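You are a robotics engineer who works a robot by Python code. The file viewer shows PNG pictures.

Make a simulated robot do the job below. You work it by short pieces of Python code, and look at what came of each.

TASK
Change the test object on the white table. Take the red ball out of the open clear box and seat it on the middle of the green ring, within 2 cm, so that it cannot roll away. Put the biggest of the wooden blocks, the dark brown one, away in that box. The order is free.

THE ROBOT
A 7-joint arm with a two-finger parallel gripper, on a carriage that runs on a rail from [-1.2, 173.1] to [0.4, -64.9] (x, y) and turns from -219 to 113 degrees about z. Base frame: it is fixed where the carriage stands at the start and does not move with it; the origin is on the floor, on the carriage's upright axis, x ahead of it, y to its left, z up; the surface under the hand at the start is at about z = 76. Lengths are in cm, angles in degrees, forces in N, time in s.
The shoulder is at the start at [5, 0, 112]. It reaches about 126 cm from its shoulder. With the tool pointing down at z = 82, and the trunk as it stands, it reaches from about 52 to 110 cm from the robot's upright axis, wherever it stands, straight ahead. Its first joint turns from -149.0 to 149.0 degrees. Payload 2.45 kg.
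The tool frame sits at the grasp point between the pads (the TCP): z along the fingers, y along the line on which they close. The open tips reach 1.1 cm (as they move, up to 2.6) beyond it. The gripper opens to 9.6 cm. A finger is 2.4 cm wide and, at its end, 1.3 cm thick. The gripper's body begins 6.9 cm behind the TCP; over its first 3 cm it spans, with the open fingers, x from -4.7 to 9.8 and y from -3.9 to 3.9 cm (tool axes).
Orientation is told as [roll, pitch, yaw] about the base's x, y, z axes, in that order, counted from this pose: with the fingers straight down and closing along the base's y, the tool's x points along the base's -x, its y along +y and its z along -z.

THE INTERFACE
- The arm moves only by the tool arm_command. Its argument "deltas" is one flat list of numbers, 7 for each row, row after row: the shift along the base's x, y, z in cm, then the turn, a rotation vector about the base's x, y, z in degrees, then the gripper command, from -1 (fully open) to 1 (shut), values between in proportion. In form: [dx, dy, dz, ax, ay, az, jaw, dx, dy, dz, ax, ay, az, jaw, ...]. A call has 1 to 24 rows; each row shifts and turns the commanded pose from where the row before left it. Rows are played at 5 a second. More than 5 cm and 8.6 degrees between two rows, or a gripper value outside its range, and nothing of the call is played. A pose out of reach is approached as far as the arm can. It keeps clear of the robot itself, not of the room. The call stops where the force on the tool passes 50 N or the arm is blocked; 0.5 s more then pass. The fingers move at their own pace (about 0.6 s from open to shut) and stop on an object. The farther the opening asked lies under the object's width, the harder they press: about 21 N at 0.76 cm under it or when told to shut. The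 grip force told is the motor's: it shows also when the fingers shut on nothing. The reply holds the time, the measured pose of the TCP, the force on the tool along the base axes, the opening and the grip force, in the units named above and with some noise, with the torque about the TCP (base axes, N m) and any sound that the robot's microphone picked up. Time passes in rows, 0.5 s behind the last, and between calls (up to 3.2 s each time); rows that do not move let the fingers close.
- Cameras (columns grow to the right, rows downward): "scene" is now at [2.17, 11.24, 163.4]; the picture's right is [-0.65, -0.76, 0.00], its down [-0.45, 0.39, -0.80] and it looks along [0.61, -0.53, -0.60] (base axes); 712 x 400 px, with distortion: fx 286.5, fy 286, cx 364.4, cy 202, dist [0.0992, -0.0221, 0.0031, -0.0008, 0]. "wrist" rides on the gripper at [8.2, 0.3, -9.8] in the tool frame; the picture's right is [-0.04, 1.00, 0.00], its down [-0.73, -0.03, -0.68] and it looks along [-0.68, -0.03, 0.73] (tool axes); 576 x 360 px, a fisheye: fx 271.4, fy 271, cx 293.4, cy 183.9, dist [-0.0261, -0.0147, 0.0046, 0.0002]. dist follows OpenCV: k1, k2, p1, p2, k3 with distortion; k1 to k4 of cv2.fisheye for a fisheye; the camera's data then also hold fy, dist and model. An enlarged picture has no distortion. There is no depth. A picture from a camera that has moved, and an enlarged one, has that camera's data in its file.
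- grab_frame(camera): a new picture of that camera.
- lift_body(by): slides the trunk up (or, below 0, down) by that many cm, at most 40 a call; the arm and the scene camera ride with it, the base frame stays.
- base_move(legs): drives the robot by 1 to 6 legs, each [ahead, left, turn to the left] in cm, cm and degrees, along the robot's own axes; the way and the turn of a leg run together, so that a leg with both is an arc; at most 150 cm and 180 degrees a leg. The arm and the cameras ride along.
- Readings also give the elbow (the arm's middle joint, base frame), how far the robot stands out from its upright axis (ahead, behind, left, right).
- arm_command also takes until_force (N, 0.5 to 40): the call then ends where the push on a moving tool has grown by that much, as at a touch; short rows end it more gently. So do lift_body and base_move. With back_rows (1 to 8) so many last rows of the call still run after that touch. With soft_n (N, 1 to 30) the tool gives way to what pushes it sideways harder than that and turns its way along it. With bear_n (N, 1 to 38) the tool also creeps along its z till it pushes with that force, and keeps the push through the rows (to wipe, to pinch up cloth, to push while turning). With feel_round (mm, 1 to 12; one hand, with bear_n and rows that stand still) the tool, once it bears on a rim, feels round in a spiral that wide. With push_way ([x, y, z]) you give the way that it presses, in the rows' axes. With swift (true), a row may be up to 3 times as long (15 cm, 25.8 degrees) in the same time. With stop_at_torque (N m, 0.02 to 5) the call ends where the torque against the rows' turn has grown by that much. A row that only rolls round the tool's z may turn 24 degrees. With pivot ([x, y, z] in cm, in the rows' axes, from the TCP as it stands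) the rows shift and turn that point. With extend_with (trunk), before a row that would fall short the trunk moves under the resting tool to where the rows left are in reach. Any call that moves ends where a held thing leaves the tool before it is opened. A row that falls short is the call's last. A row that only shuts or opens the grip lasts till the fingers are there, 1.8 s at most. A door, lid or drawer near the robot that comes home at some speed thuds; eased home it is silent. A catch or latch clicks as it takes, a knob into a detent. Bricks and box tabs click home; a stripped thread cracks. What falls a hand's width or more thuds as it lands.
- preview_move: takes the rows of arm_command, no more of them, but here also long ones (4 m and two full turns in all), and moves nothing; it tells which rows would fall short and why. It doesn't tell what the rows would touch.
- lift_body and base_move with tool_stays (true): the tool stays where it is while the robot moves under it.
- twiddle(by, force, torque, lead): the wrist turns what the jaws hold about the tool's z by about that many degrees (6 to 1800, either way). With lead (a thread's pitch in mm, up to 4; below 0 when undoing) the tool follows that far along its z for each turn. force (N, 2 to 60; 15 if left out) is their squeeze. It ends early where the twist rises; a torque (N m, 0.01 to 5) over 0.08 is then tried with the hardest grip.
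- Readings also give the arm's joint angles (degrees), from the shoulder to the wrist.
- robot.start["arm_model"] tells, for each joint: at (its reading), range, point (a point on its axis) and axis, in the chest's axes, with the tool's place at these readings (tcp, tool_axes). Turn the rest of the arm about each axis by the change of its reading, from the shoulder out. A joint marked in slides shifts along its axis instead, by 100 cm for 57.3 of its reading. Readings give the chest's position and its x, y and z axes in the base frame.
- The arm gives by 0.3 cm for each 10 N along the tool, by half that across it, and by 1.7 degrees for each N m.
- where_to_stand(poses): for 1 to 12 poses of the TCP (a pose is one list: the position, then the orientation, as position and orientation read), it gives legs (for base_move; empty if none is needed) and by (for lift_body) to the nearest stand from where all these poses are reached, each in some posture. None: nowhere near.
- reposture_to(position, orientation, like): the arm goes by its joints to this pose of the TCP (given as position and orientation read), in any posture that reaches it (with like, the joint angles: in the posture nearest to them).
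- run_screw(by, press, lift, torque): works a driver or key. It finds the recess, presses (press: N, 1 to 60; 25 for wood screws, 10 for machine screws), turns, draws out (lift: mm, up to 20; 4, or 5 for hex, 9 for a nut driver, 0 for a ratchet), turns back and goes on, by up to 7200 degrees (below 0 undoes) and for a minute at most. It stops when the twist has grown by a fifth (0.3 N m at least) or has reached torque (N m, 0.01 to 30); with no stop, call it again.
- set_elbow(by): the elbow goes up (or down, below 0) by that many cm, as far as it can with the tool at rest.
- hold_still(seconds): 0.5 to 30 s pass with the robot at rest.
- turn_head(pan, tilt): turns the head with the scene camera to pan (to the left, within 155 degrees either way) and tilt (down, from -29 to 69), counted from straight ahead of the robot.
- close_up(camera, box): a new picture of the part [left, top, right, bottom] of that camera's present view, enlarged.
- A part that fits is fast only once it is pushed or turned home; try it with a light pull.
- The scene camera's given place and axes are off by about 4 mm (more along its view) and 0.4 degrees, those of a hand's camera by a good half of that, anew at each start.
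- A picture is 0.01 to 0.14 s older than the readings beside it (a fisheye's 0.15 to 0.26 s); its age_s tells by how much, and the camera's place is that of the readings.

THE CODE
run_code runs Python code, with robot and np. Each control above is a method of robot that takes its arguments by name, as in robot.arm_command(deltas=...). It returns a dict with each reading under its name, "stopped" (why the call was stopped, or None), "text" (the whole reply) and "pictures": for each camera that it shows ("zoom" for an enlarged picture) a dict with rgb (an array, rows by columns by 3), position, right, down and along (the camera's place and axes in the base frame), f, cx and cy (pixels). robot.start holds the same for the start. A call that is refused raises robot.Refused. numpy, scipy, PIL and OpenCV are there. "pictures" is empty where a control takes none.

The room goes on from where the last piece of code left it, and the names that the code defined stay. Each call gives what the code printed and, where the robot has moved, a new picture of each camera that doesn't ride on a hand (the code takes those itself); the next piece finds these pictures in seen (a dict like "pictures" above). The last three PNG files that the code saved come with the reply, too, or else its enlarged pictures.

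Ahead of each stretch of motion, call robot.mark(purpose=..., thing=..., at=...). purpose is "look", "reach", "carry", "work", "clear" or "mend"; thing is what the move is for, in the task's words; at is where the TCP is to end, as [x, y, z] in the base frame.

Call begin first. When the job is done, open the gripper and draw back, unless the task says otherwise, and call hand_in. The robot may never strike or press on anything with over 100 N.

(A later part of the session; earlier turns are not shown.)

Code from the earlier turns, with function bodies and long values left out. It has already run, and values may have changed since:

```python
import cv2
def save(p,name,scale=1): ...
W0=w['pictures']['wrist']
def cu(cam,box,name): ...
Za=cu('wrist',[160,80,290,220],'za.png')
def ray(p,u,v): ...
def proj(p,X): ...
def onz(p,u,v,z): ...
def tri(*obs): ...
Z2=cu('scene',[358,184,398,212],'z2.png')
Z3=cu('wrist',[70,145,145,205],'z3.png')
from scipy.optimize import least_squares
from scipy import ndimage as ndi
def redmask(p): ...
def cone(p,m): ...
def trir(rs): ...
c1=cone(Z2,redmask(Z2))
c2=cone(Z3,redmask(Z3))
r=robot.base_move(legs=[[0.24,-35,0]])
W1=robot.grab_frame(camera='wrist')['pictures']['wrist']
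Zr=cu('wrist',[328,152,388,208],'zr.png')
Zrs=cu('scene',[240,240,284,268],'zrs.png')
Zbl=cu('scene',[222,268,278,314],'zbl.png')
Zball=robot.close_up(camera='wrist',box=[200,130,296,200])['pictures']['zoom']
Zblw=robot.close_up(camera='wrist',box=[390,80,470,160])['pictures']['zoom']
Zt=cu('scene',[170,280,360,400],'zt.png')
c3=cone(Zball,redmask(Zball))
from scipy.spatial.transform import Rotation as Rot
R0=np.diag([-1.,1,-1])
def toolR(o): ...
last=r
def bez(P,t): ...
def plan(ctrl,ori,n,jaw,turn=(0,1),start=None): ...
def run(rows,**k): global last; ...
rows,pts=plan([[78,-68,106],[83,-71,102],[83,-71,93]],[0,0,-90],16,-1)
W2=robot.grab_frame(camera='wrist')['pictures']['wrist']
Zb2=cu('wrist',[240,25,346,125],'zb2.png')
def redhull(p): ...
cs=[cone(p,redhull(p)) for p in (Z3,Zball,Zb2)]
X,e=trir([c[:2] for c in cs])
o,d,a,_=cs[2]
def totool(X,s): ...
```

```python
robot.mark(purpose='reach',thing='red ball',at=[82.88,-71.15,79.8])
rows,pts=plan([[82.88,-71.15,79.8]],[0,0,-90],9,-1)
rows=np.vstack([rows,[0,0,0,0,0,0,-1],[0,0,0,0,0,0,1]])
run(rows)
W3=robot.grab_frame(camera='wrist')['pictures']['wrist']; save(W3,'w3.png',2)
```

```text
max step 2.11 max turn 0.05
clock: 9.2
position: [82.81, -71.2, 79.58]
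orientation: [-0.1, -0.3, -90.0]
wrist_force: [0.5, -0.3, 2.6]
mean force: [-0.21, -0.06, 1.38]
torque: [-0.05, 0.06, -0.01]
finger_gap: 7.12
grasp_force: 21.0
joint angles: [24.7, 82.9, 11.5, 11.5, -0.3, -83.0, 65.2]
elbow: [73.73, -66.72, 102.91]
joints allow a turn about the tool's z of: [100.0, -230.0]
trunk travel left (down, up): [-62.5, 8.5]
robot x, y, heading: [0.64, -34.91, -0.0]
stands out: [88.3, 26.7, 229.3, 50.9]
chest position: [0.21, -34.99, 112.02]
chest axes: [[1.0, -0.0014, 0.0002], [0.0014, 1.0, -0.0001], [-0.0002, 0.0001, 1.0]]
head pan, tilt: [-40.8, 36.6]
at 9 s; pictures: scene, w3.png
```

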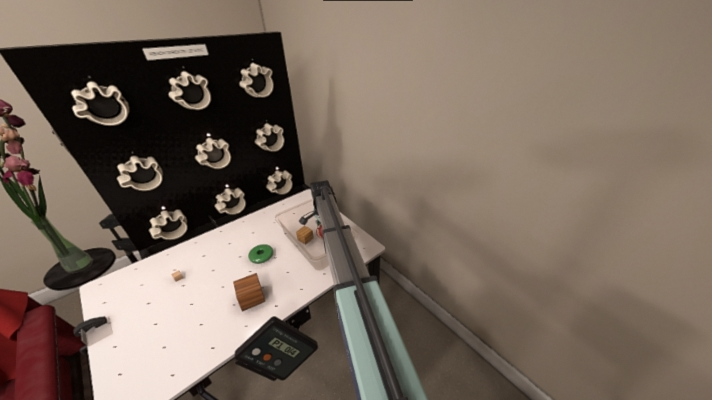

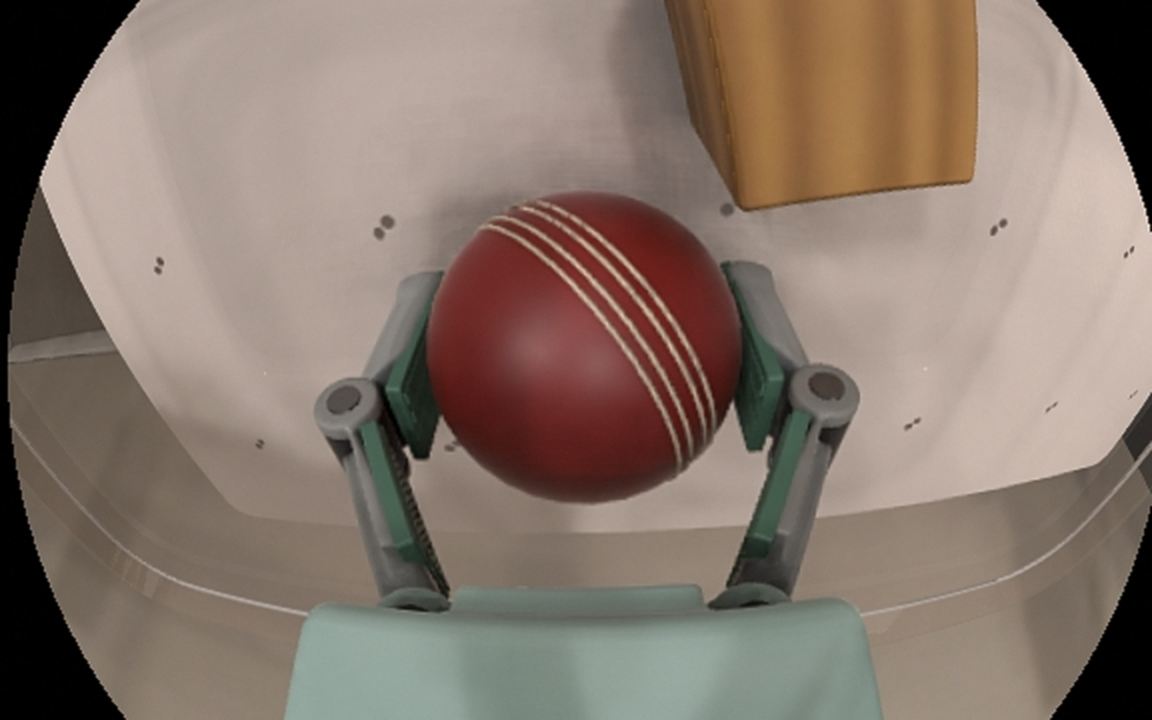

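```python
rows,pts=plan([[82.8,-71.2,95],[83,-70,97],[91.6,-46,98],[91.6,-46,92.5]],[0,0,-90],19,1)
print(pts)
robot.mark(purpose='carry',thing='red ball',at=[91.6,-46,81.3])
run(rows)
W4=robot.grab_frame(camera='wrist')['pictures']['wrist']; save(W4,'w4.png',2)
Zr2=cu('wrist',[225,0,361,125],'zr2.png')
Zb4=cu('wrist',[200,85,390,262],'zb4.png')
```

```text
max step 2.96 max turn 0.02
[[ 82.81 -71.2   79.58]
 [ 82.81 -71.2   79.84]
 [ 82.81 -71.2   80.62]
 [ 82.81 -71.18  81.92]
 [ 82.83 -71.13  83.74]
 [ 82.88 -70.94  86.07]
 [ 83.05 -70.4   88.85]
 [ 83.46 -69.17  91.5 ]
 [ 84.14 -67.15  93.54]
 [ 85.01 -64.64  94.83]
 [ 85.95 -61.94  95.59]
 [ 86.93 -59.17  95.98]
 [ 87.91 -56.38  96.1 ]
 [ 88.9  -53.58  95.97]
 [ 89.84 -50.94  95.61]
 [ 90.6  -48.8   95.04]
 [ 91.16 -47.23  94.31]
 [ 91.49 -46.31  93.47]
 [ 91.59 -46.02  92.76]
 [ 91.6  -46.    92.5 ]]
clock: 13.4
position: [91.74, -45.91, 92.55]
orientation: [-0.3, 0.3, -90.0]
wrist_force: [-0.4, 0.0, -0.9]
torque: [0.0, 0.0, -0.04]
finger_gap: 7.12
grasp_force: 20.9
joint angles: [7.1, 91.5, 11.8, 11.8, 0.3, -91.8, 82.9]
elbow: [82.17, -44.47, 114.05]
joints allow a turn about the tool's z of: [90.0, -250.0]
trunk travel left (down, up): [-62.5, 8.5]
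robot x, y, heading: [0.64, -34.91, -0.0]
stands out: [97.2, 26.7, 229.3, 50.9]
chest position: [0.24, -35.0, 112.02]
chest axes: [[1.0, -0.0015, -0.0002], [0.0015, 1.0, 0.0], [0.0002, 0.0, 1.0]]
head pan, tilt: [-40.8, 36.6]
zr2.png {'position': array([ 92.19, -37.74, 102.51]), 'right': array([ 1.  , -0.04, -0.01]), 'down': array([-0.02, -0.74,  0.67]), 'along': array([-0.03, -0.67, -0.74]), 'f': 914.5, 'cx': 289.7, 'cy': 777.9, 'age_s': 0.227} (576, 576, 3)
zb4.png {'position': array([ 92.19, -37.74, 102.51]), 'right': array([ 1.  , -0.04, -0.01]), 'down': array([-0.02, -0.74,  0.67]), 'along': array([-0.03, -0.67, -0.74]), 'f': 744.1, 'cx': 282.5, 'cy': 321.8, 'age_s': 0.227} (576, 576, 3)
at 13 s; pictures: scene, w4.png, zr2.png, zb4.png
```

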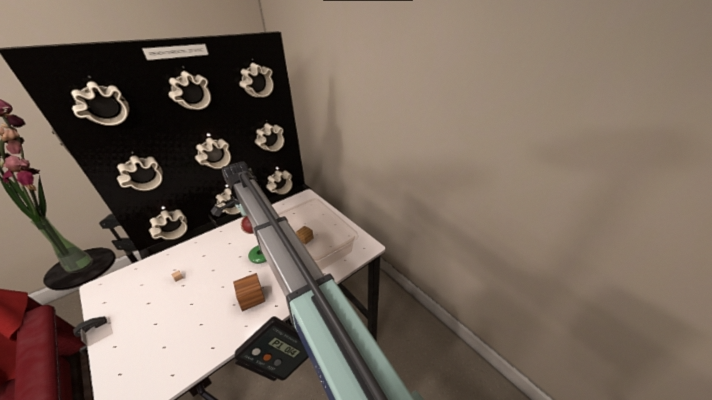

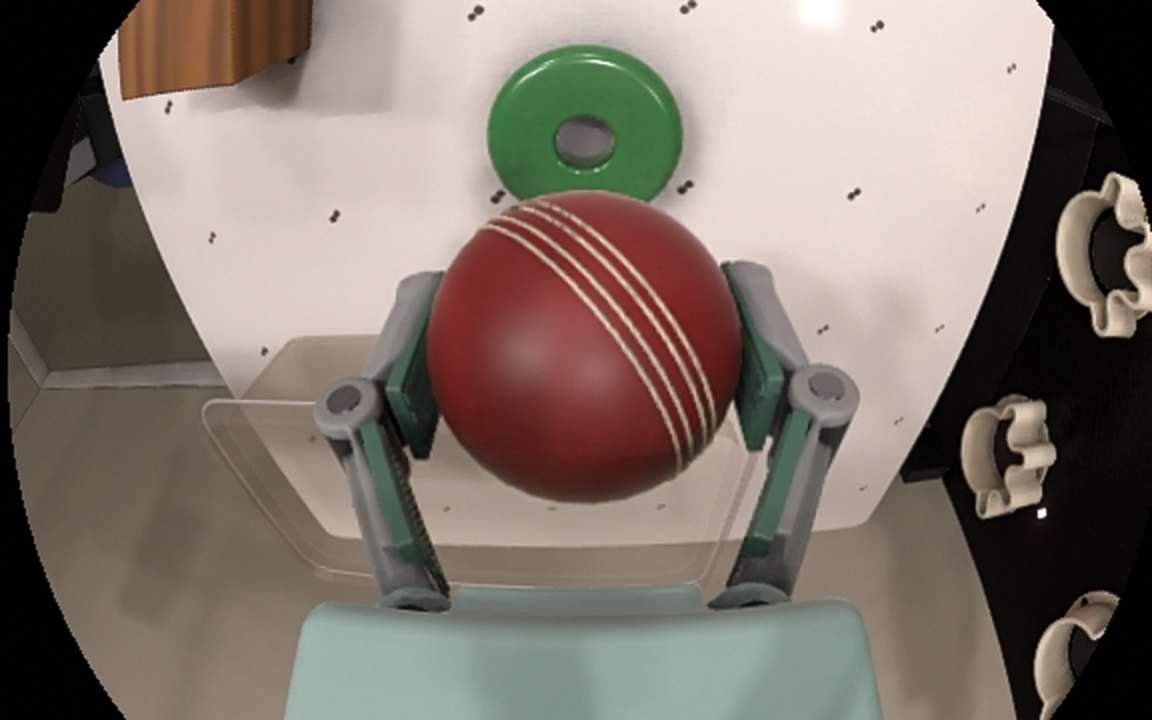

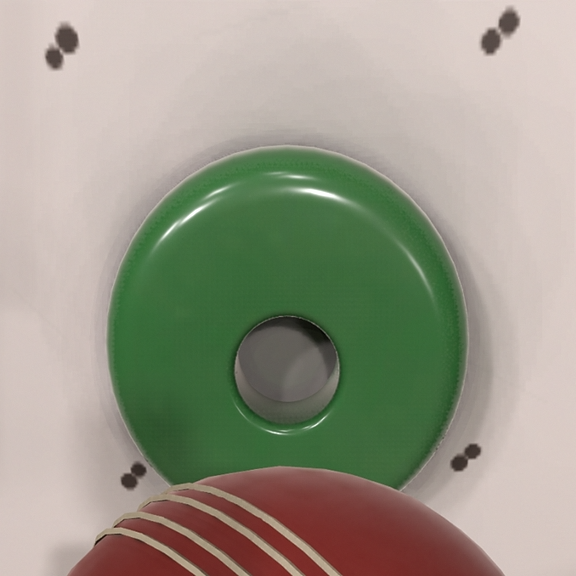

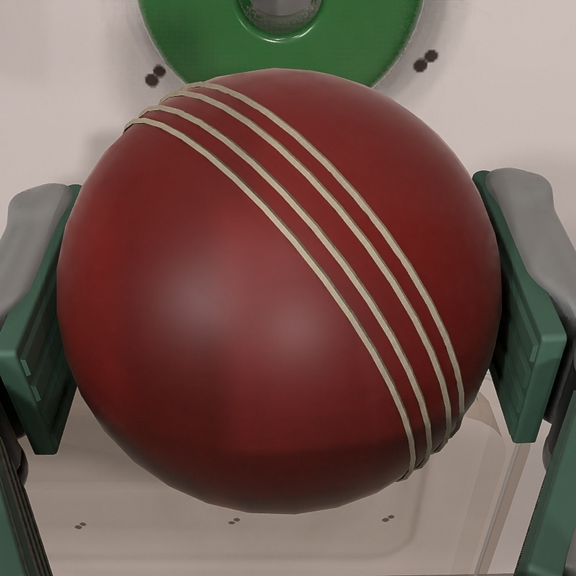

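```python
def conepts(p,pts):
    R=np.array([ray(p,u,v)[1] for u,v in pts]); d0=R.mean(0); d0/=np.linalg.norm(d0)
    def f(x):
        d=x[:3]/np.linalg.norm(x[:3]); return np.append((np.arccos(R@d)-x[3])*p['f'],np.linalg.norm(x[:3])-1)
    s=least_squares(f,np.append(d0,0.2)); d=s.x[:3]/np.linalg.norm(s.x[:3]); return np.array(p['position']),d,s.x[3],np.std(s.fun)
o,d,a,e=conepts(Zb4,[(278,68),(56,290),(501,292),(280,514),(400,104),(122,133),(120,447),(440,447)])
print(e)
for R in (3.5,3.55,3.6): B=o+d*R/np.sin(a); print(R,B,totool(B,last))
o,d,a,e=cone(Zb4,redhull(Zb4)); B=o+d*3.55/np.sin(a); print(B,totool(B,last),e)
print('hole',tri((Zr2,287,373),(Zr,286,326)),tri((Zr2,287,373),(Zr,286,326),(Zrs,333,166)))
def circ(P):
    P=np.array(P)[:,:2]; A=np.c_[2*P,np.ones(len(P))]; s=np.linalg.lstsq(A,(P**2).sum(1),rcond=None)[0]; return s[:2],np.sqrt(s[2]+s[0]**2+s[1]**2).round(2)
a_=np.asarray(Zr2['rgb']).astype(float); g=(a_[...,1]>a_[...,0]*1.05)&(a_[...,1]>a_[...,2]*1.05); g=ndi.binary_fill_holes(ndi.binary_closing(g,iterations=2))
c=max(cv2.findContours(g.astype(np.uint8),cv2.RETR_EXTERNAL,cv2.CHAIN_APPROX_NONE)[0],key=len)[:,0]; c=c[c[:,1]<455]
for z in (76.8,77.1,77.4): print('outer',z,circ([onz(Zr2,u,v,z) for u,v in c[::5]]))
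for z in (77.6,77.9,78.2): print('inner',z,circ([onz(Zr2,u,v,z) for u,v in [(287,316),(235,368),(339,368),(250,330),(324,330)]]))
print('bottom hole',circ([onz(Zr2,u,v,76.2) for u,v in [(287,402),(237,358),(337,358),(255,391),(320,391)]]))
print('dots',[onz(Zr2,u,v,76) for u,v in [(61,48),(500,31),(134,475),(466,457)]])
print('block',onz(W4,123/2,99/2,83.45),onz(W4,235/2,84/2,83.45),onz(W4,310/2,48/2,76))
```

```text
0.44727569624465074
3.5 [ 91.77 -45.62  93.2 ] [ 0.29  0.03 -0.65]
3.55 [ 91.76 -45.74  93.07] [ 0.18  0.02 -0.51]
3.6 [ 91.76 -45.85  92.93] [ 0.06  0.02 -0.38]
[ 91.7  -45.96  92.72] [-0.05 -0.05 -0.17] 4.957589557391095
hole (array([ 91.66, -45.92,  78.17]), [0.02, 0.02]) (array([ 91.64, -45.95,  78.04]), [0.01, 0.11, 0.12])
outer 76.8 (array([ 91.61, -46.11]), np.float64(4.8))
outer 77.1 (array([ 91.62, -46.01]), np.float64(4.74))
outer 77.4 (array([ 91.63, -45.91]), np.float64(4.69))
inner 77.6 (array([ 91.64, -46.05]), np.float64(1.37))
inner 77.9 (array([ 91.65, -45.95]), np.float64(1.35))
inner 78.2 (array([ 91.65, -45.85]), np.float64(1.34))
bottom hole (array([ 91.63, -45.99]), np.float64(1.39))
dots [array([ 86.76, -39.32,  76.  ]), array([ 96.69, -39.4 ,  76.  ]), array([ 86.86, -49.42,  76.  ]), array([ 96.81, -49.23,  76.  ])]
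block [ 70.9  -37.82  83.45] [ 78.03 -39.41  83.45] [ 77.83 -39.37  76.  ]
at 13 s; pictures: none, as the robot has not moved
```

```python
robot.mark(purpose='carry',thing='red ball',at=[91.62,-46.07,80.85])
rows,pts=plan([[91.62,-46.07,81.9]],last['orientation'],8,1)
run(rows)
rows=np.tile([0,0,-0.2,0,0,0,1],(9,1))
run(rows,until_force=2.5)
W5=robot.grab_frame(camera='wrist')['pictures']['wrist']; save(W5,'w5.png',2)
Zs5=cu('scene',[225,215,295,275],'zs5.png')
```

```text
max step 1.9 max turn 0.0
clock: 15.4
position: [91.53, -46.04, 82.05]
orientation: [-0.3, 0.3, -90.0]
wrist_force: [0.3, -0.1, -1.4]
torque: [-0.02, -0.01, 0.0]
finger_gap: 7.12
grasp_force: 21.2
joint angles: [7.2, 84.5, 11.9, 11.9, 0.3, -84.9, 82.7]
elbow: [82.02, -44.89, 104.55]
joints allow a turn about the tool's z of: [90.0, -250.0]
trunk travel left (down, up): [-62.5, 8.5]
robot x, y, heading: [0.64, -34.91, -0.0]
stands out: [97.0, 26.7, 229.3, 50.9]
chest position: [0.24, -35.0, 112.02]
chest axes: [[1.0, -0.0015, -0.0002], [0.0015, 1.0, 0.0], [0.0002, 0.0, 1.0]]
head pan, tilt: [-40.8, 36.6]
clock: 17.9
position: [91.66, -46.08, 80.54]
orientation: [-0.3, 0.3, -90.0]
wrist_force: [-0.5, -0.2, 0.0]
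torque: [-0.01, 0.01, -0.01]
finger_gap: 7.08
grasp_force: 20.2
joint angles: [7.2, 83.6, 12.0, 12.0, 0.3, -83.9, 82.7]
elbow: [81.87, -45.08, 103.26]
joints allow a turn about the tool's z of: [90.0, -250.0]
trunk travel left (down, up): [-62.5, 8.5]
robot x, y, heading: [0.64, -34.91, -0.0]
stands out: [97.0, 26.7, 229.3, 50.9]
chest position: [0.22, -35.0, 112.02]
chest axes: [[1.0, -0.0014, 0.0], [0.0014, 1.0, 0.0], [0.0, 0.0, 1.0]]
head pan, tilt: [-40.8, 36.6]
stopped in row 9: the force on the tool changed by as much as was asked; the commanded pose now lies on the row's line, as far along as the tool got
zs5.png {'position': array([  2.45, -23.85, 163.4 ]), 'right': array([-0.66, -0.76,  0.  ]), 'down': array([-0.45,  0.39, -0.8 ]), 'along': array([ 0.61, -0.53, -0.6 ]), 'f': 1915.0, 'cx': 1040.0, 'cy': -83.7, 'age_s': 0.036} (398, 712, 3)
at 18 s; pictures: scene, w5.png, zs5.png
```

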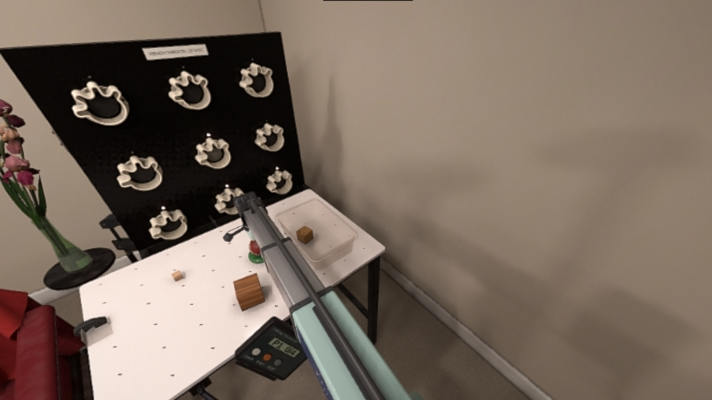

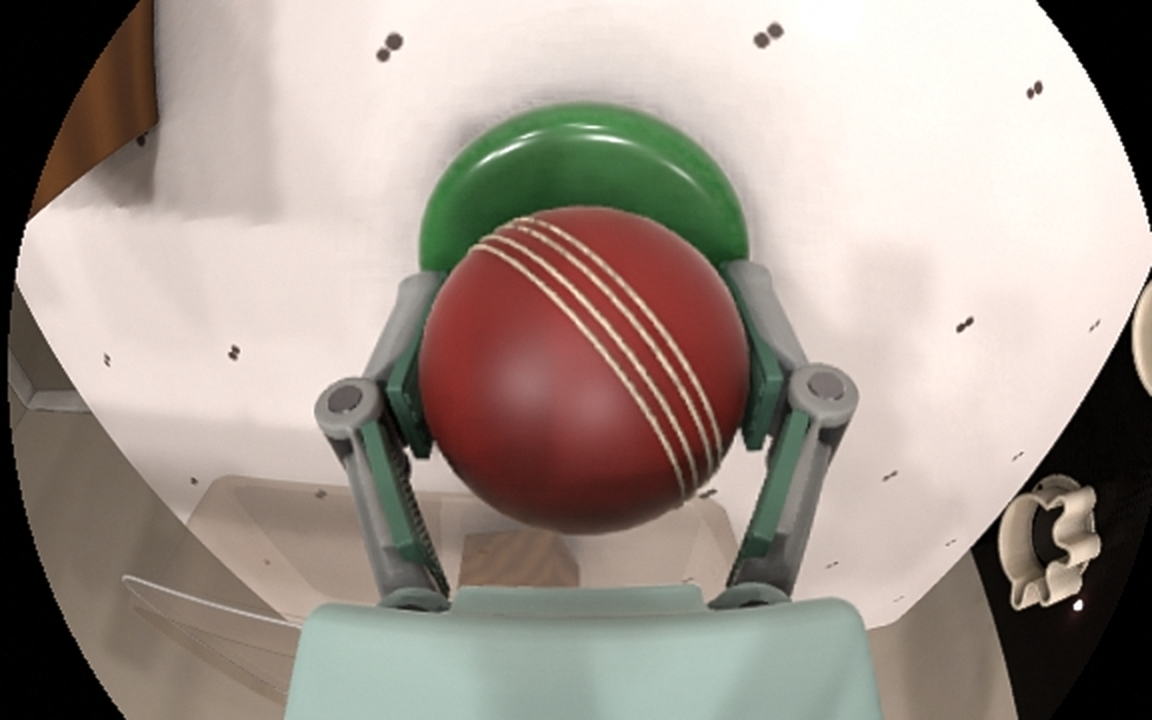

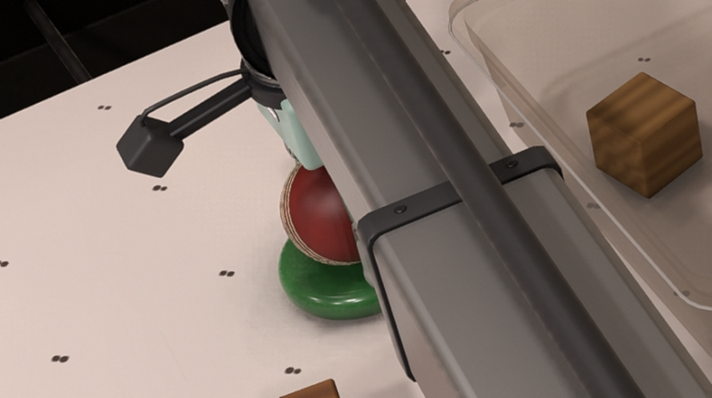

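```python
Zb5=cu('wrist',[195,40,390,280],'zb5.png')
def edgefit(p,B,R=3.58):
    # refine silhouette by radial colour edge
    a=ndi.gaussian_filter(np.asarray(p['rgb']).astype(float),(0.8,0.8,0)); red=(a[...,0]-a[...,1])/(a.sum(2)+20)
    o=np.array(p['position']); d=B-o; D=np.linalg.norm(d); d/=D; al=np.arcsin(R/D)
    e1=np.cross(d,[0.3,0.1,1]); e1/=np.linalg.norm(e1); e2=np.cross(d,e1); out=[]
    for ph in np.linspace(0,2*np.pi,120,endpoint=False):
        A=al*np.linspace(0.8,1.2,120)
        uv=proj(p,o+np.cos(A)[:,None]*d+np.sin(A)[:,None]*(np.cos(ph)*e1+np.sin(ph)*e2))
        v=ndi.map_coordinates(red,[uv[:,1],uv[:,0]],order=1,mode='nearest'); g=np.diff(v)
        i=np.argmin(g); out.append(uv[i])
    Rr=np.array([ray(p,u,v)[1] for u,v in out])
    def f(x):
        dd=x[:3]/np.linalg.norm(x[:3]); return np.append((np.arccos(Rr@dd)-x[3])*p['f'],np.linalg.norm(x[:3])-1)
    s=least_squares(f,np.append(d,al),loss='soft_l1'); s=least_squares(f,s.x,loss='cauchy')
    dd=s.x[:3]/np.linalg.norm(s.x[:3]); return o,dd,s.x[3],np.median(abs(s.fun))
o,d,a,e=edgefit(Zb5,np.array([91.63,-46,81.7])); print(e)
for R in (3.5,3.55,3.6): B=o+d*R/np.sin(a); print(R,B,totool(B,last))
o,d,a,e=edgefit(Zb4,np.array([91.76,-45.8,93])); print('before',e,o+d*3.58/np.sin(a))
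a_=np.asarray(Zb5['rgb']).astype(float); g=(a_[...,1]>a_[...,0]*1.05)&(a_[...,1]>a_[...,2]*1.05); g=ndi.binary_fill_holes(ndi.binary_closing(g,iterations=2))
pp=[(u,np.argmax(g[:,u])) for u in range(130,450,8)]
print('ring',circ([onz(Zb5,u,v,77.1) for u,v in pp]))
print('dots',[onz(W5,u/2,v/2,76) for u,v in [(389,48),(769,35),(964,324),(234,352)]])
print('scene ball',[ (lambda o,d,a,e:(o+d*(91.63-o[0])/d[0],e))(*conepts(Zs5,[(281,208),(297,168),(287,235),(308,257),(335,265),(358,262)]))])
```

```text
zb5.png {'position': array([ 91.99, -37.99,  90.33]), 'right': array([ 1.  , -0.04, -0.01]), 'down': array([-0.03, -0.74,  0.68]), 'along': array([-0.03, -0.68, -0.74]), 'f': 563.2, 'cx': 290.4, 'cy': 354.9, 'age_s': 0.236} (576, 576, 3)
3.4649312431687407
3.5 [ 91.51 -46.02  81.41] [ 0.06 -0.16 -0.87]
3.55 [ 91.5  -46.14  81.28] [-0.06 -0.17 -0.74]
3.6 [ 91.49 -46.25  81.16] [-0.17 -0.17 -0.62]
before 0.9365471850215639 [ 91.75 -45.81  92.97]
ring (array([ 91.5 , -46.01]), np.float64(4.65))
dots [array([ 86.62, -39.44,  76.  ]), array([ 96.59, -39.54,  76.  ]), array([106.63, -49.28,  76.  ]), array([ 76.74, -49.7 ,  76.  ])]
scene ball [(array([ 91.63, -45.91,  81.14]), np.float64(0.2302426386965563))]
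at 18 s; pictures: zb5.png
```

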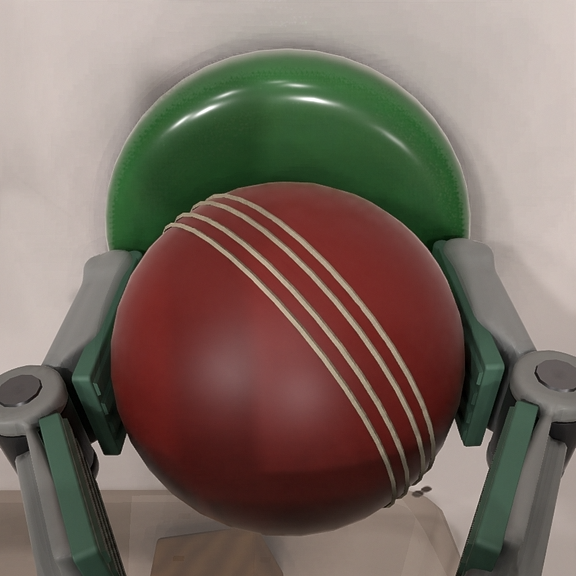

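```python
o,d,a,e=conepts(Zb5,[(286,182),(111,362),(464,360),(286,534),(400,224),(163,234),(160,482),(415,480)])
print(e)
for R in (3.5,3.55,3.6): B=o+d*R/np.sin(a); print(R,B,totool(B,last))
o,d,a,e=conepts(W5,np.array([(585,207),(420,372),(750,370),(585,535)])/2); print(e,o+d*3.58/np.sin(a))
o,d,a,e=conepts(W4,np.array([(585,191),(428,347),(742,345),(585,503)])/2); print(e,o+d*3.58/np.sin(a))
```

```text
0.4871228278608452
3.5 [ 91.55 -45.95  81.74] [ 0.13 -0.11 -1.2 ]
3.55 [ 91.55 -46.07  81.62] [ 0.02 -0.12 -1.08]
3.6 [ 91.54 -46.18  81.5 ] [-0.1  -0.12 -0.96]
0.17388080398437045 [ 91.57 -46.12  81.57]
0.16481305083955244 [ 91.77 -45.84  92.93]
at 18 s; pictures: none, as the robot has not moved
```

```python
robot.mark(purpose='clear',thing='red ball',at=[91.6,-46.05,89.5])
rows,pts=plan([[91.66,-46.08,89.5]],last['orientation'],6,-1)
rows=np.vstack([[0,0,0,0,0,0,-0.6],[0,0,0,0,0,0,-1],rows])
run(rows)
W6=robot.grab_frame(camera='wrist')['pictures']['wrist']; save(W6,'w6.png',2)
```

```text
max step 2.13 max turn 0.0
clock: 20.7
position: [91.65, -46.0, 89.54]
orientation: [-0.3, 0.3, -90.0]
wrist_force: [0.3, 1.3, 0.5]
torque: [-0.02, 0.0, 0.03]
finger_gap: 9.55
grasp_force: 0.1
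joint angles: [7.2, 89.4, 11.8, 11.8, 0.3, -89.7, 82.7]
elbow: [81.75, -44.87, 111.18]
joints allow a turn about the tool's z of: [90.0, -250.0]
trunk travel left (down, up): [-62.5, 8.5]
robot x, y, heading: [0.64, -34.91, -0.0]
stands out: [98.3, 26.7, 229.3, 50.9]
chest position: [0.23, -35.0, 112.02]
chest axes: [[1.0, -0.0015, 0.0], [0.0015, 1.0, 0.0], [0.0, 0.0, 1.0]]
head pan, tilt: [-40.8, 36.6]
at 21 s; pictures: scene, w6.png
```

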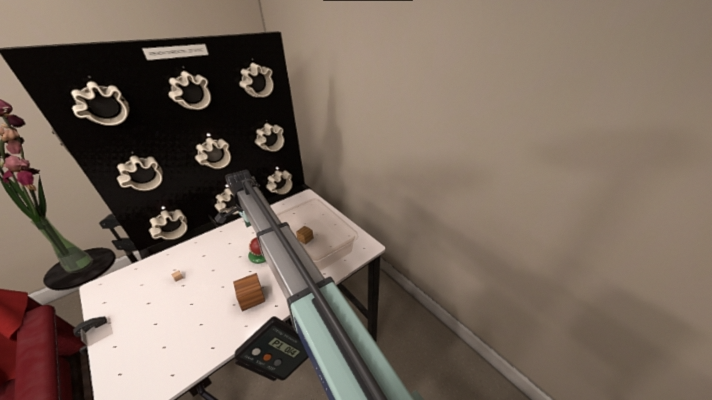

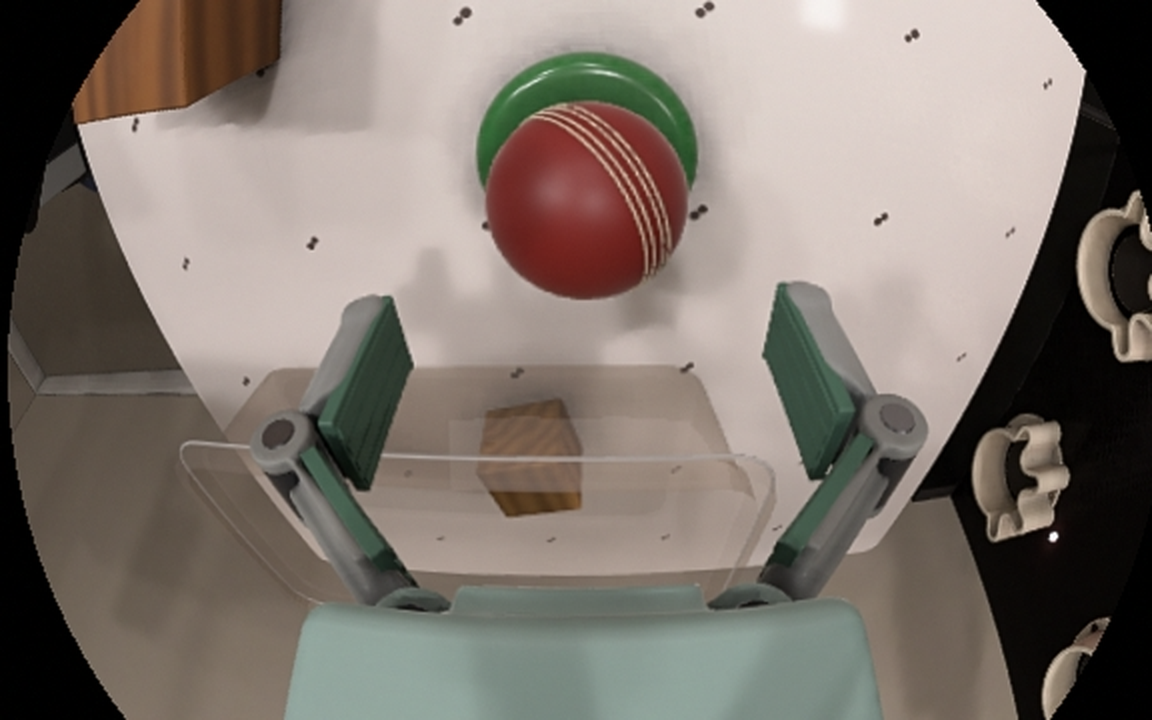

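```python
o,d,a,e=conepts(W6,np.array([(587,101),(486,201),(688,200),(587,299)])/2); print('ball',e,o+d*3.58/np.sin(a))
robot.mark(purpose='reach',thing='dark brown block',at=[75.25,-35.0,80.3])
rows,pts=plan([[89,-44.3,93],[75.25,-35,95],[75.25,-35,90]],[0,0,-102.8],12,-1)
run(rows)
W7=robot.grab_frame(camera='wrist')['pictures']['wrist']; save(W7,'w7.png',2)
Zk=cu('wrist',[200,0,390,190],'zk.png')
```

```text
ball 0.08222457031978761 [ 91.47 -46.16  81.46]
max step 2.59 max turn 1.42
clock: 23.5
position: [75.19, -34.98, 89.8]
orientation: [0.3, -0.2, -102.8]
wrist_force: [0.0, 0.0, -0.3]
torque: [0.01, 0.0, 0.0]
finger_gap: 9.55
grasp_force: 0.1
joint angles: [-0.2, 89.6, 6.8, 6.8, -0.2, -89.3, 102.9]
elbow: [65.03, -35.08, 111.54]
joints allow a turn about the tool's z of: [70.0, -270.0]
trunk travel left (down, up): [-62.5, 8.5]
robot x, y, heading: [0.64, -34.91, -0.0]
stands out: [81.8, 26.7, 229.3, 50.9]
chest position: [0.23, -35.0, 112.02]
chest axes: [[1.0, -0.0015, 0.0], [0.0015, 1.0, 0.0], [0.0, 0.0, 1.0]]
head pan, tilt: [-40.8, 36.6]
zk.png {'position': array([ 77.3 , -27.09,  99.67]), 'right': array([ 0.97, -0.26,  0.01]), 'down': array([-0.19, -0.71,  0.68]), 'along': array([-0.17, -0.66, -0.73]), 'f': 635.8, 'cx': 282.5, 'cy': 560.1, 'age_s': 0.21} (576, 576, 3)
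at 23 s; pictures: scene, w7.png, zk.png
```

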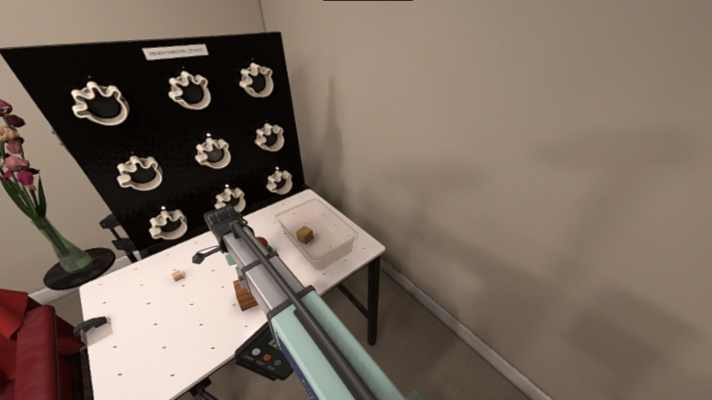

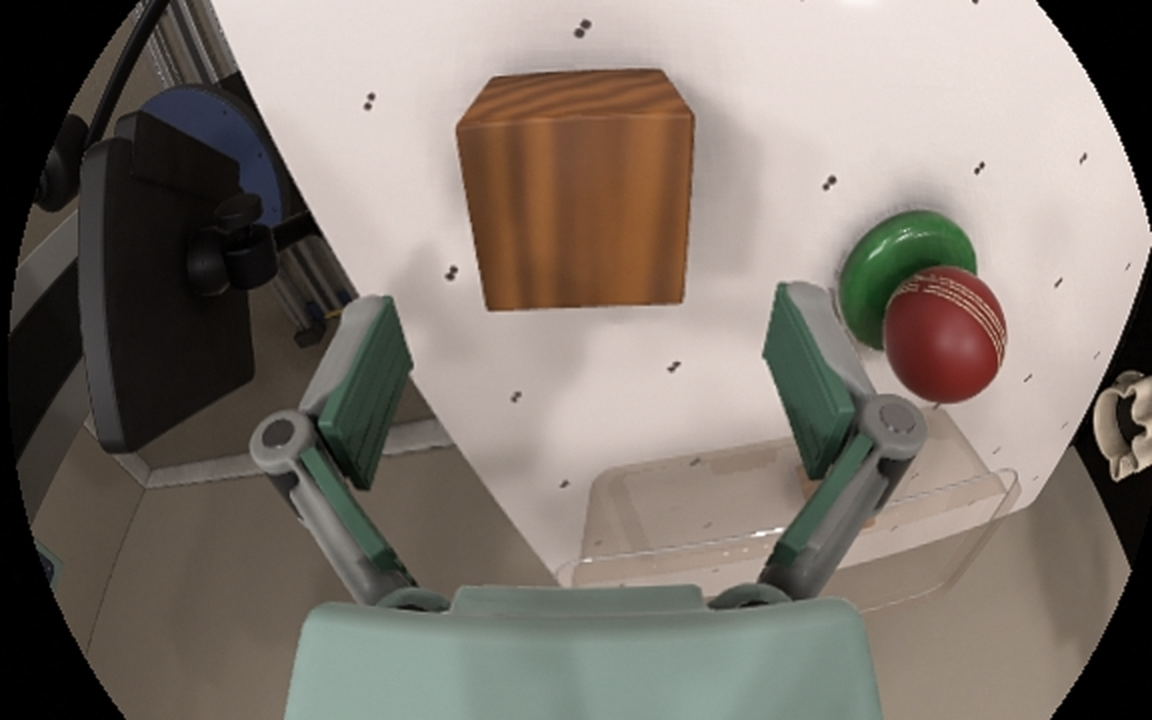

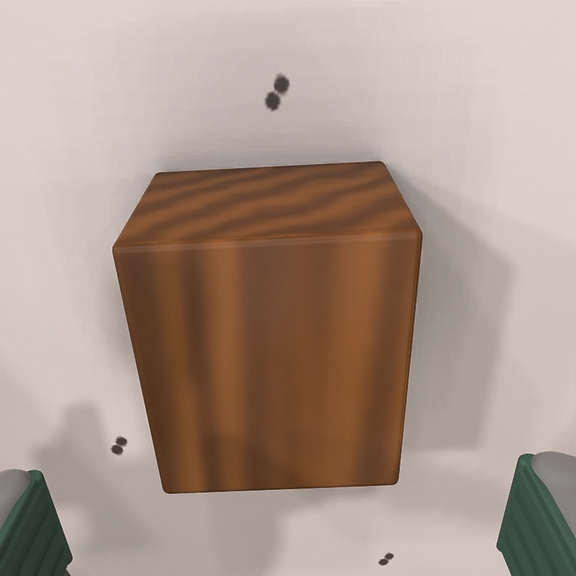

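```python
P=np.array([onz(Zk,u,v,83.45) for u,v in [(112,247),(422,234),(398,485),(163,493)]]); print(P,P.mean(0))
print([ (np.linalg.norm(P[(i+1)%4]-P[i]).round(2),np.degrees(np.arctan2(*(P[(i+1)%4]-P[i])[1::-1])).round(1)) for i in range(4)])
print(onz(Zk,156,173,76),onz(Zk,384,161,76))
print('console high table side',tri((Zt,380,127),(W7,52,225),(W0,175,7)))
print('console high robot side',tri((Zt,527,222),(W7,127,190)))
print('console low table side',tri((Zt,257,245),(W7,43,76)))
# arm's half width from the scene picture
print(last['elbow'])
Zs7=cu('scene',[170,190,400,400],'zs7.png')
```

```text
[[ 72.19 -30.76  83.45]
 [ 79.37 -32.41  83.45]
 [ 77.79 -39.55  83.45]
 [ 70.55 -37.88  83.45]] [ 74.97 -35.15  83.45]
[(np.float64(7.37), np.float64(-13.0)), (np.float64(7.31), np.float64(-102.5)), (np.float64(7.43), np.float64(167.0)), (np.float64(7.31), np.float64(77.1))]
[ 72.2  -30.75  76.  ] [ 79.39 -32.36  76.  ]
console high table side (array([ 53.76, -35.02,  90.35]), [0.4, 0.47, 0.41])
console high robot side (array([ 47.02, -43.81,  74.62]), [0.36, 0.36])
console low table side (array([ 55.5 , -23.88,  82.93]), [0.1, 0.1])
[65.03, -35.08, 111.54]
zs7.png {'position': array([  2.46, -23.86, 163.41]), 'right': array([-0.66, -0.76,  0.  ]), 'down': array([-0.45,  0.39, -0.8 ]), 'along': array([ 0.61, -0.53, -0.6 ]), 'f': 565.4, 'cx': 505.3, 'cy': 23.6, 'age_s': 0.043} (398, 712, 3)
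at 23 s; pictures: zs7.png
```

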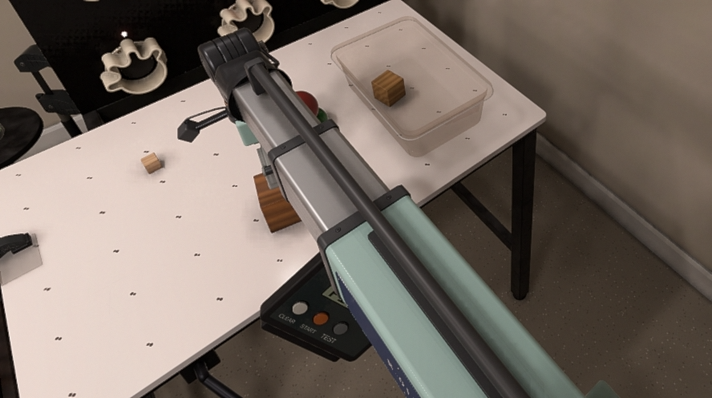

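```python
robot.mark(purpose='reach',thing='dark brown block',at=[75.05,-35.12,80.3])
rows,pts=plan([[75.05,-35.12,80.3]],[0.15,-0.1,-102.8],7,-1)
rows=np.vstack([rows,[0,0,0,0,0,0,-1],[0,0,0,0,0,0,1]])
run(rows)
W8=robot.grab_frame(camera='wrist')['pictures']['wrist']; save(W8,'w8.png',2)
Zbox=cu('scene',[265,188,370,275],'zbox.png')
```

```text
max step 1.94 max turn 0.03
clock: 26.3
position: [75.08, -35.18, 80.37]
orientation: [0.2, -0.2, -102.7]
wrist_force: [0.6, 1.1, 0.6]
mean force: [-0.1, 0.15, 0.89]
torque: [-0.01, 0.04, -0.02]
finger_gap: 7.52
grasp_force: 21.0
joint angles: [-0.1, 81.9, 7.0, 7.0, -0.1, -81.7, 102.8]
elbow: [65.38, -35.21, 103.78]
joints allow a turn about the tool's z of: [70.0, -270.0]
trunk travel left (down, up): [-62.5, 8.5]
robot x, y, heading: [0.64, -34.91, -0.0]
stands out: [80.7, 26.7, 229.3, 50.9]
chest position: [0.23, -35.0, 112.02]
chest axes: [[1.0, -0.0015, 0.0], [0.0015, 1.0, 0.0], [0.0, 0.0, 1.0]]
head pan, tilt: [-40.8, 36.6]
zbox.png {'position': array([  2.45, -23.85, 163.4 ]), 'right': array([-0.66, -0.76,  0.  ]), 'down': array([-0.45,  0.39, -0.8 ]), 'along': array([ 0.61, -0.53, -0.6 ]), 'f': 1317.4, 'cx': 568.9, 'cy': 64.3, 'age_s': 0.041} (398, 712, 3)
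at 26 s; pictures: scene, w8.png, zbox.png
```

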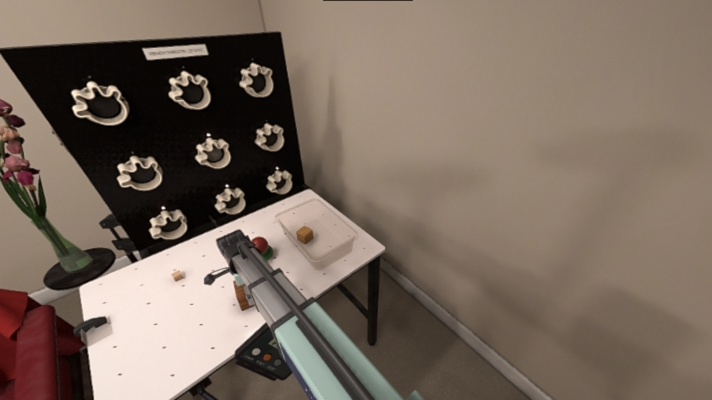

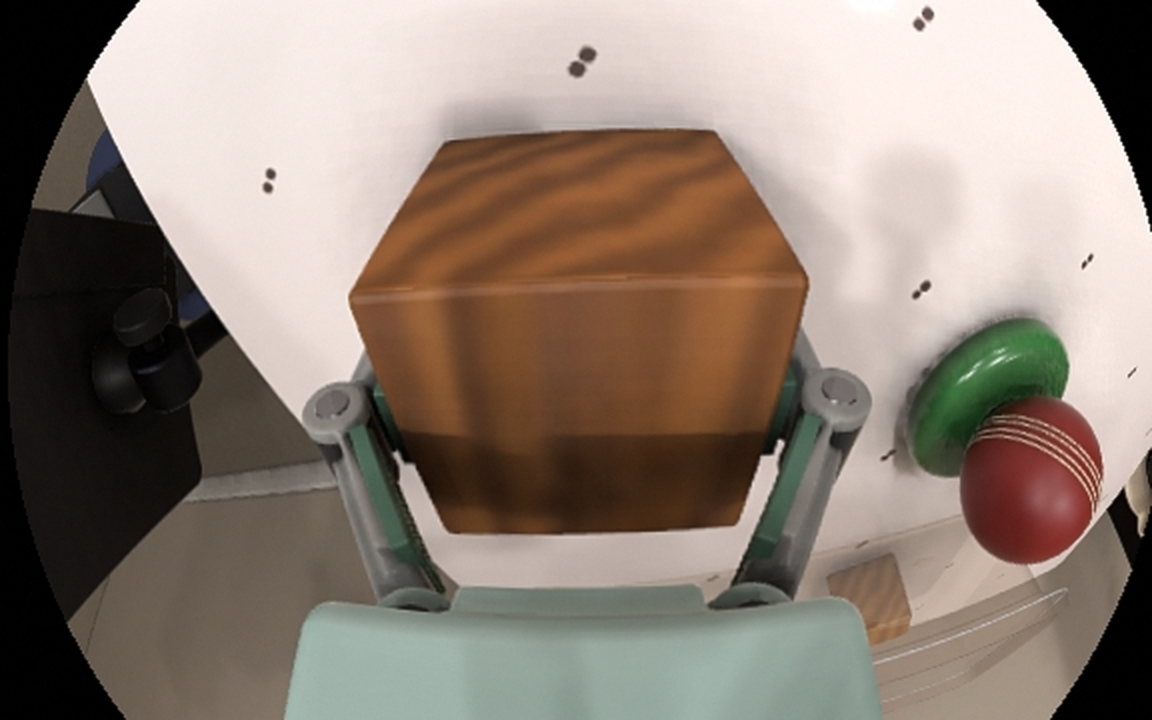

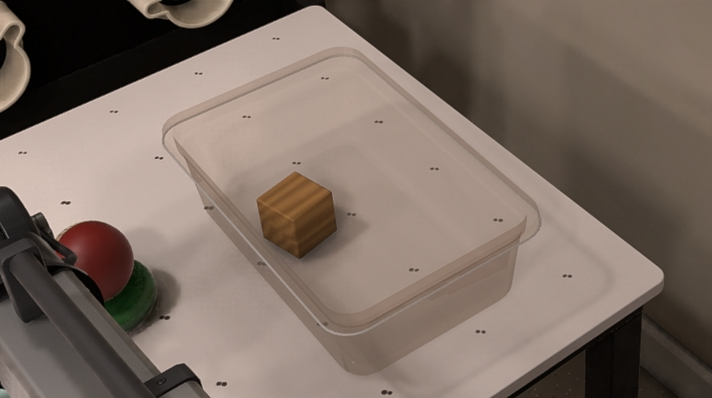

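```python
print('floor',[onz(Zbox,u,v,75.7).round(1) for u,v in [(385,369),(500,300),(512,280),(345,366),(290,302),(215,215)]])
print('rim inner',[onz(Zbox,u,v,84).round(1) for u,v in [(370,313),(450,263),(520,217),(505,180),(380,78),(310,293),(185,160)]])
rows,pts=plan([[75.1,-35.2,97],[75.2,-38,96],[77.8,-69.5,98],[77.8,-69.5,91]],[0.1,-0.1,-90],21,1,turn=(0.25,0.9))
print(pts)
assert all(p[2]>91 for p in pts if -62<p[1]<-48)
robot.mark(purpose='carry',thing='dark brown block',at=[77.8,-69.5,80.8])
run(rows)
W9=robot.grab_frame(camera='wrist')['pictures']['wrist']; save(W9,'w9.png',2)
```

```text
floor [array([ 69.2, -60.9,  75.7]), array([ 69. , -73.3,  75.7]), array([ 70.2, -75.7,  75.7]), array([ 71.7, -58.5,  75.7]), array([ 81.1, -58.9,  75.7]), array([ 95.8, -59.4,  75.7])]
rim inner [array([ 68.4, -59.8,  84. ]), array([ 68.7, -68.1,  84. ]), array([ 69.2, -76.1,  84. ]), array([ 73.9, -78.1,  84. ]), array([ 94. , -78.3,  84. ]), array([ 73.5, -57.3,  84. ]), array([ 95.4, -57.6,  84. ])]
max step 3.16 max turn 1.24
[[ 75.08 -35.18  80.37]
 [ 75.08 -35.18  80.62]
 [ 75.08 -35.19  81.37]
 [ 75.08 -35.21  82.62]
 [ 75.09 -35.29  84.38]
 [ 75.11 -35.53  86.62]
 [ 75.16 -36.22  89.28]
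 [ 75.28 -37.86  91.93]
 [ 75.47 -40.41  93.75]
 [ 75.7  -43.37  94.8 ]
 [ 75.94 -46.46  95.39]
 [ 76.19 -49.59  95.7 ]
 [ 76.44 -52.74  95.8 ]
 [ 76.69 -55.89  95.73]
 [ 76.94 -59.02  95.5 ]
 [ 77.2  -62.12  95.09]
 [ 77.41 -64.8   94.51]
 [ 77.59 -66.93  93.77]
 [ 77.71 -68.44  92.9 ]
 [ 77.78 -69.25  91.96]
 [ 77.8  -69.48  91.25]
 [ 77.8  -69.5   91.  ]]
clock: 30.9
position: [77.79, -69.48, 90.97]
orientation: [0.0, 0.3, -90.0]
wrist_force: [-0.1, -0.2, -2.4]
torque: [-0.02, 0.02, 0.03]
finger_gap: 7.52
grasp_force: 20.6
joint angles: [25.4, 90.5, 9.8, 9.8, 0.2, -90.6, 64.5]
elbow: [68.59, -65.55, 112.67]
joints allow a turn about the tool's z of: [100.0, -230.0]
trunk travel left (down, up): [-62.5, 8.5]
robot x, y, heading: [0.64, -34.91, -0.0]
stands out: [83.4, 26.7, 229.3, 50.9]
chest position: [0.23, -35.12, 112.07]
chest axes: [[1.0, -0.0015, -0.0003], [0.0015, 1.0, 0.0001], [0.0003, -0.0001, 1.0]]
head pan, tilt: [-40.8, 36.6]
at 31 s; pictures: scene, w9.png
```

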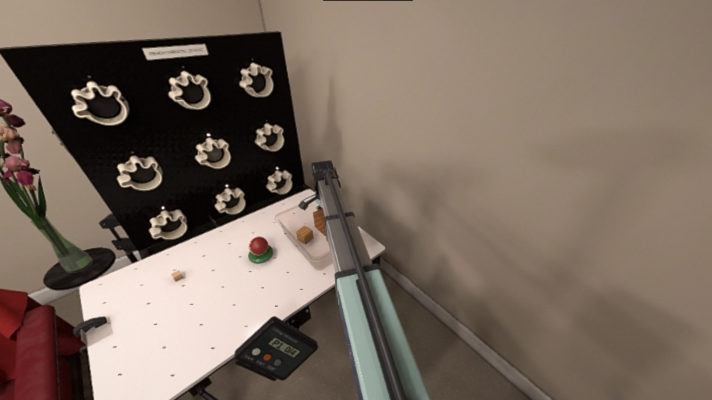

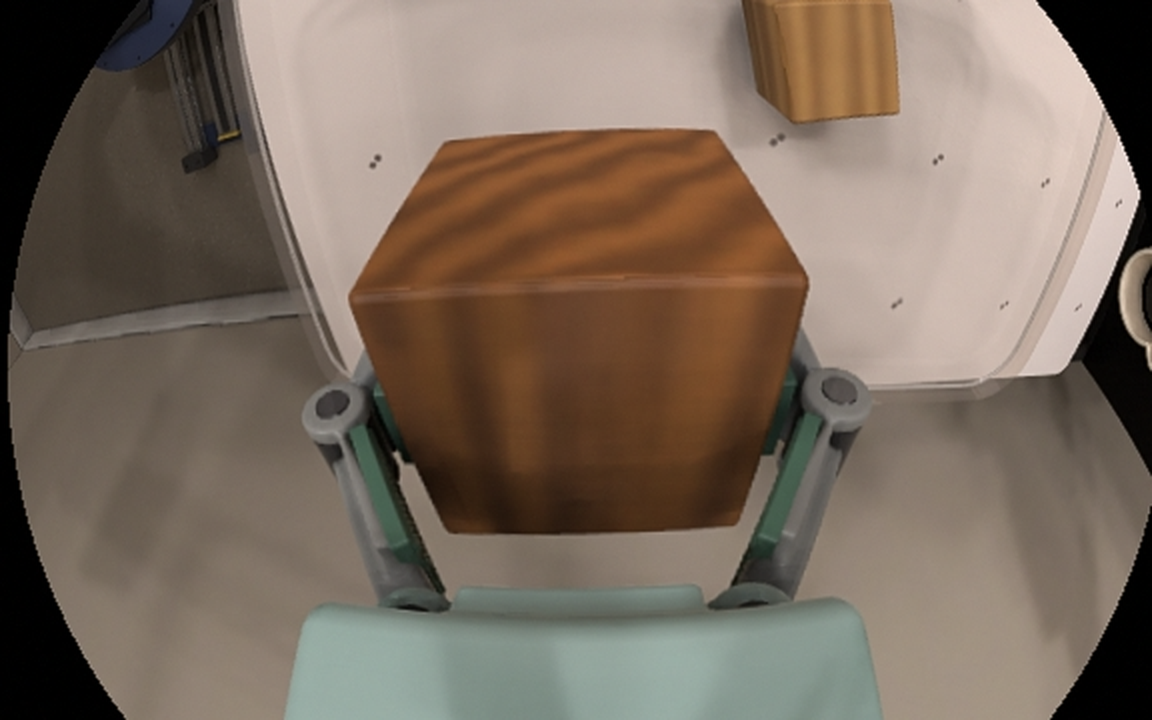

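```python
print('mid',onz(W9,794/2,122/2,81.3),onz(W9,899/2,114/2,81.3))
robot.mark(purpose='carry',thing='dark brown block',at=[77.8,-69.5,80.7])
rows,pts=plan([[77.8,-69.5,81.6]],last['orientation'],7,1)
run(rows)
run(np.tile([0,0,-0.2,0,0,0,1],(8,1)),until_force=3)
W10=robot.grab_frame(camera='wrist')['pictures']['wrist']; save(W10,'w10.png',2)
```

```text
mid [ 85.72 -66.89  81.3 ] [ 90.39 -65.94  81.3 ]
max step 1.91 max turn 0.0
clock: 32.7
position: [77.76, -69.64, 81.63]
orientation: [0.1, 0.3, -90.0]
wrist_force: [0.6, -0.5, -3.3]
torque: [-0.01, -0.02, -0.02]
finger_gap: 7.52
grasp_force: 20.9
joint angles: [25.4, 83.8, 10.0, 10.0, 0.3, -84.0, 64.5]
elbow: [68.66, -65.3, 104.27]
joints allow a turn about the tool's z of: [100.0, -230.0]
trunk travel left (down, up): [-62.5, 8.5]
robot x, y, heading: [0.64, -34.91, -0.0]
stands out: [83.4, 26.7, 229.3, 50.9]
chest position: [0.22, -35.12, 112.07]
chest axes: [[1.0, -0.0015, -0.0002], [0.0015, 1.0, 0.0001], [0.0002, -0.0001, 1.0]]
head pan, tilt: [-40.8, 36.6]
clock: 34.4
position: [77.86, -69.54, 80.9]
orientation: [0.1, 0.3, -90.0]
wrist_force: [0.1, 1.4, -2.3]
torque: [-0.04, 0.0, 0.03]
finger_gap: 7.52
grasp_force: 21.1
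joint angles: [25.4, 83.3, 10.0, 10.0, 0.2, -83.4, 64.5]
elbow: [68.68, -65.23, 103.75]
joints allow a turn about the tool's z of: [100.0, -230.0]
trunk travel left (down, up): [-62.5, 8.5]
robot x, y, heading: [0.64, -34.91, -0.0]
stands out: [83.4, 26.7, 229.3, 50.9]
chest position: [0.22, -35.12, 112.07]
chest axes: [[1.0, -0.0015, -0.0002], [0.0015, 1.0, 0.0001], [0.0002, -0.0001, 1.0]]
head pan, tilt: [-40.8, 36.6]
stopped in row 6: the force on the tool changed by as much as was asked; the commanded pose now lies on the row's line, as far along as the tool got
at 34 s; pictures: scene, w10.png
```

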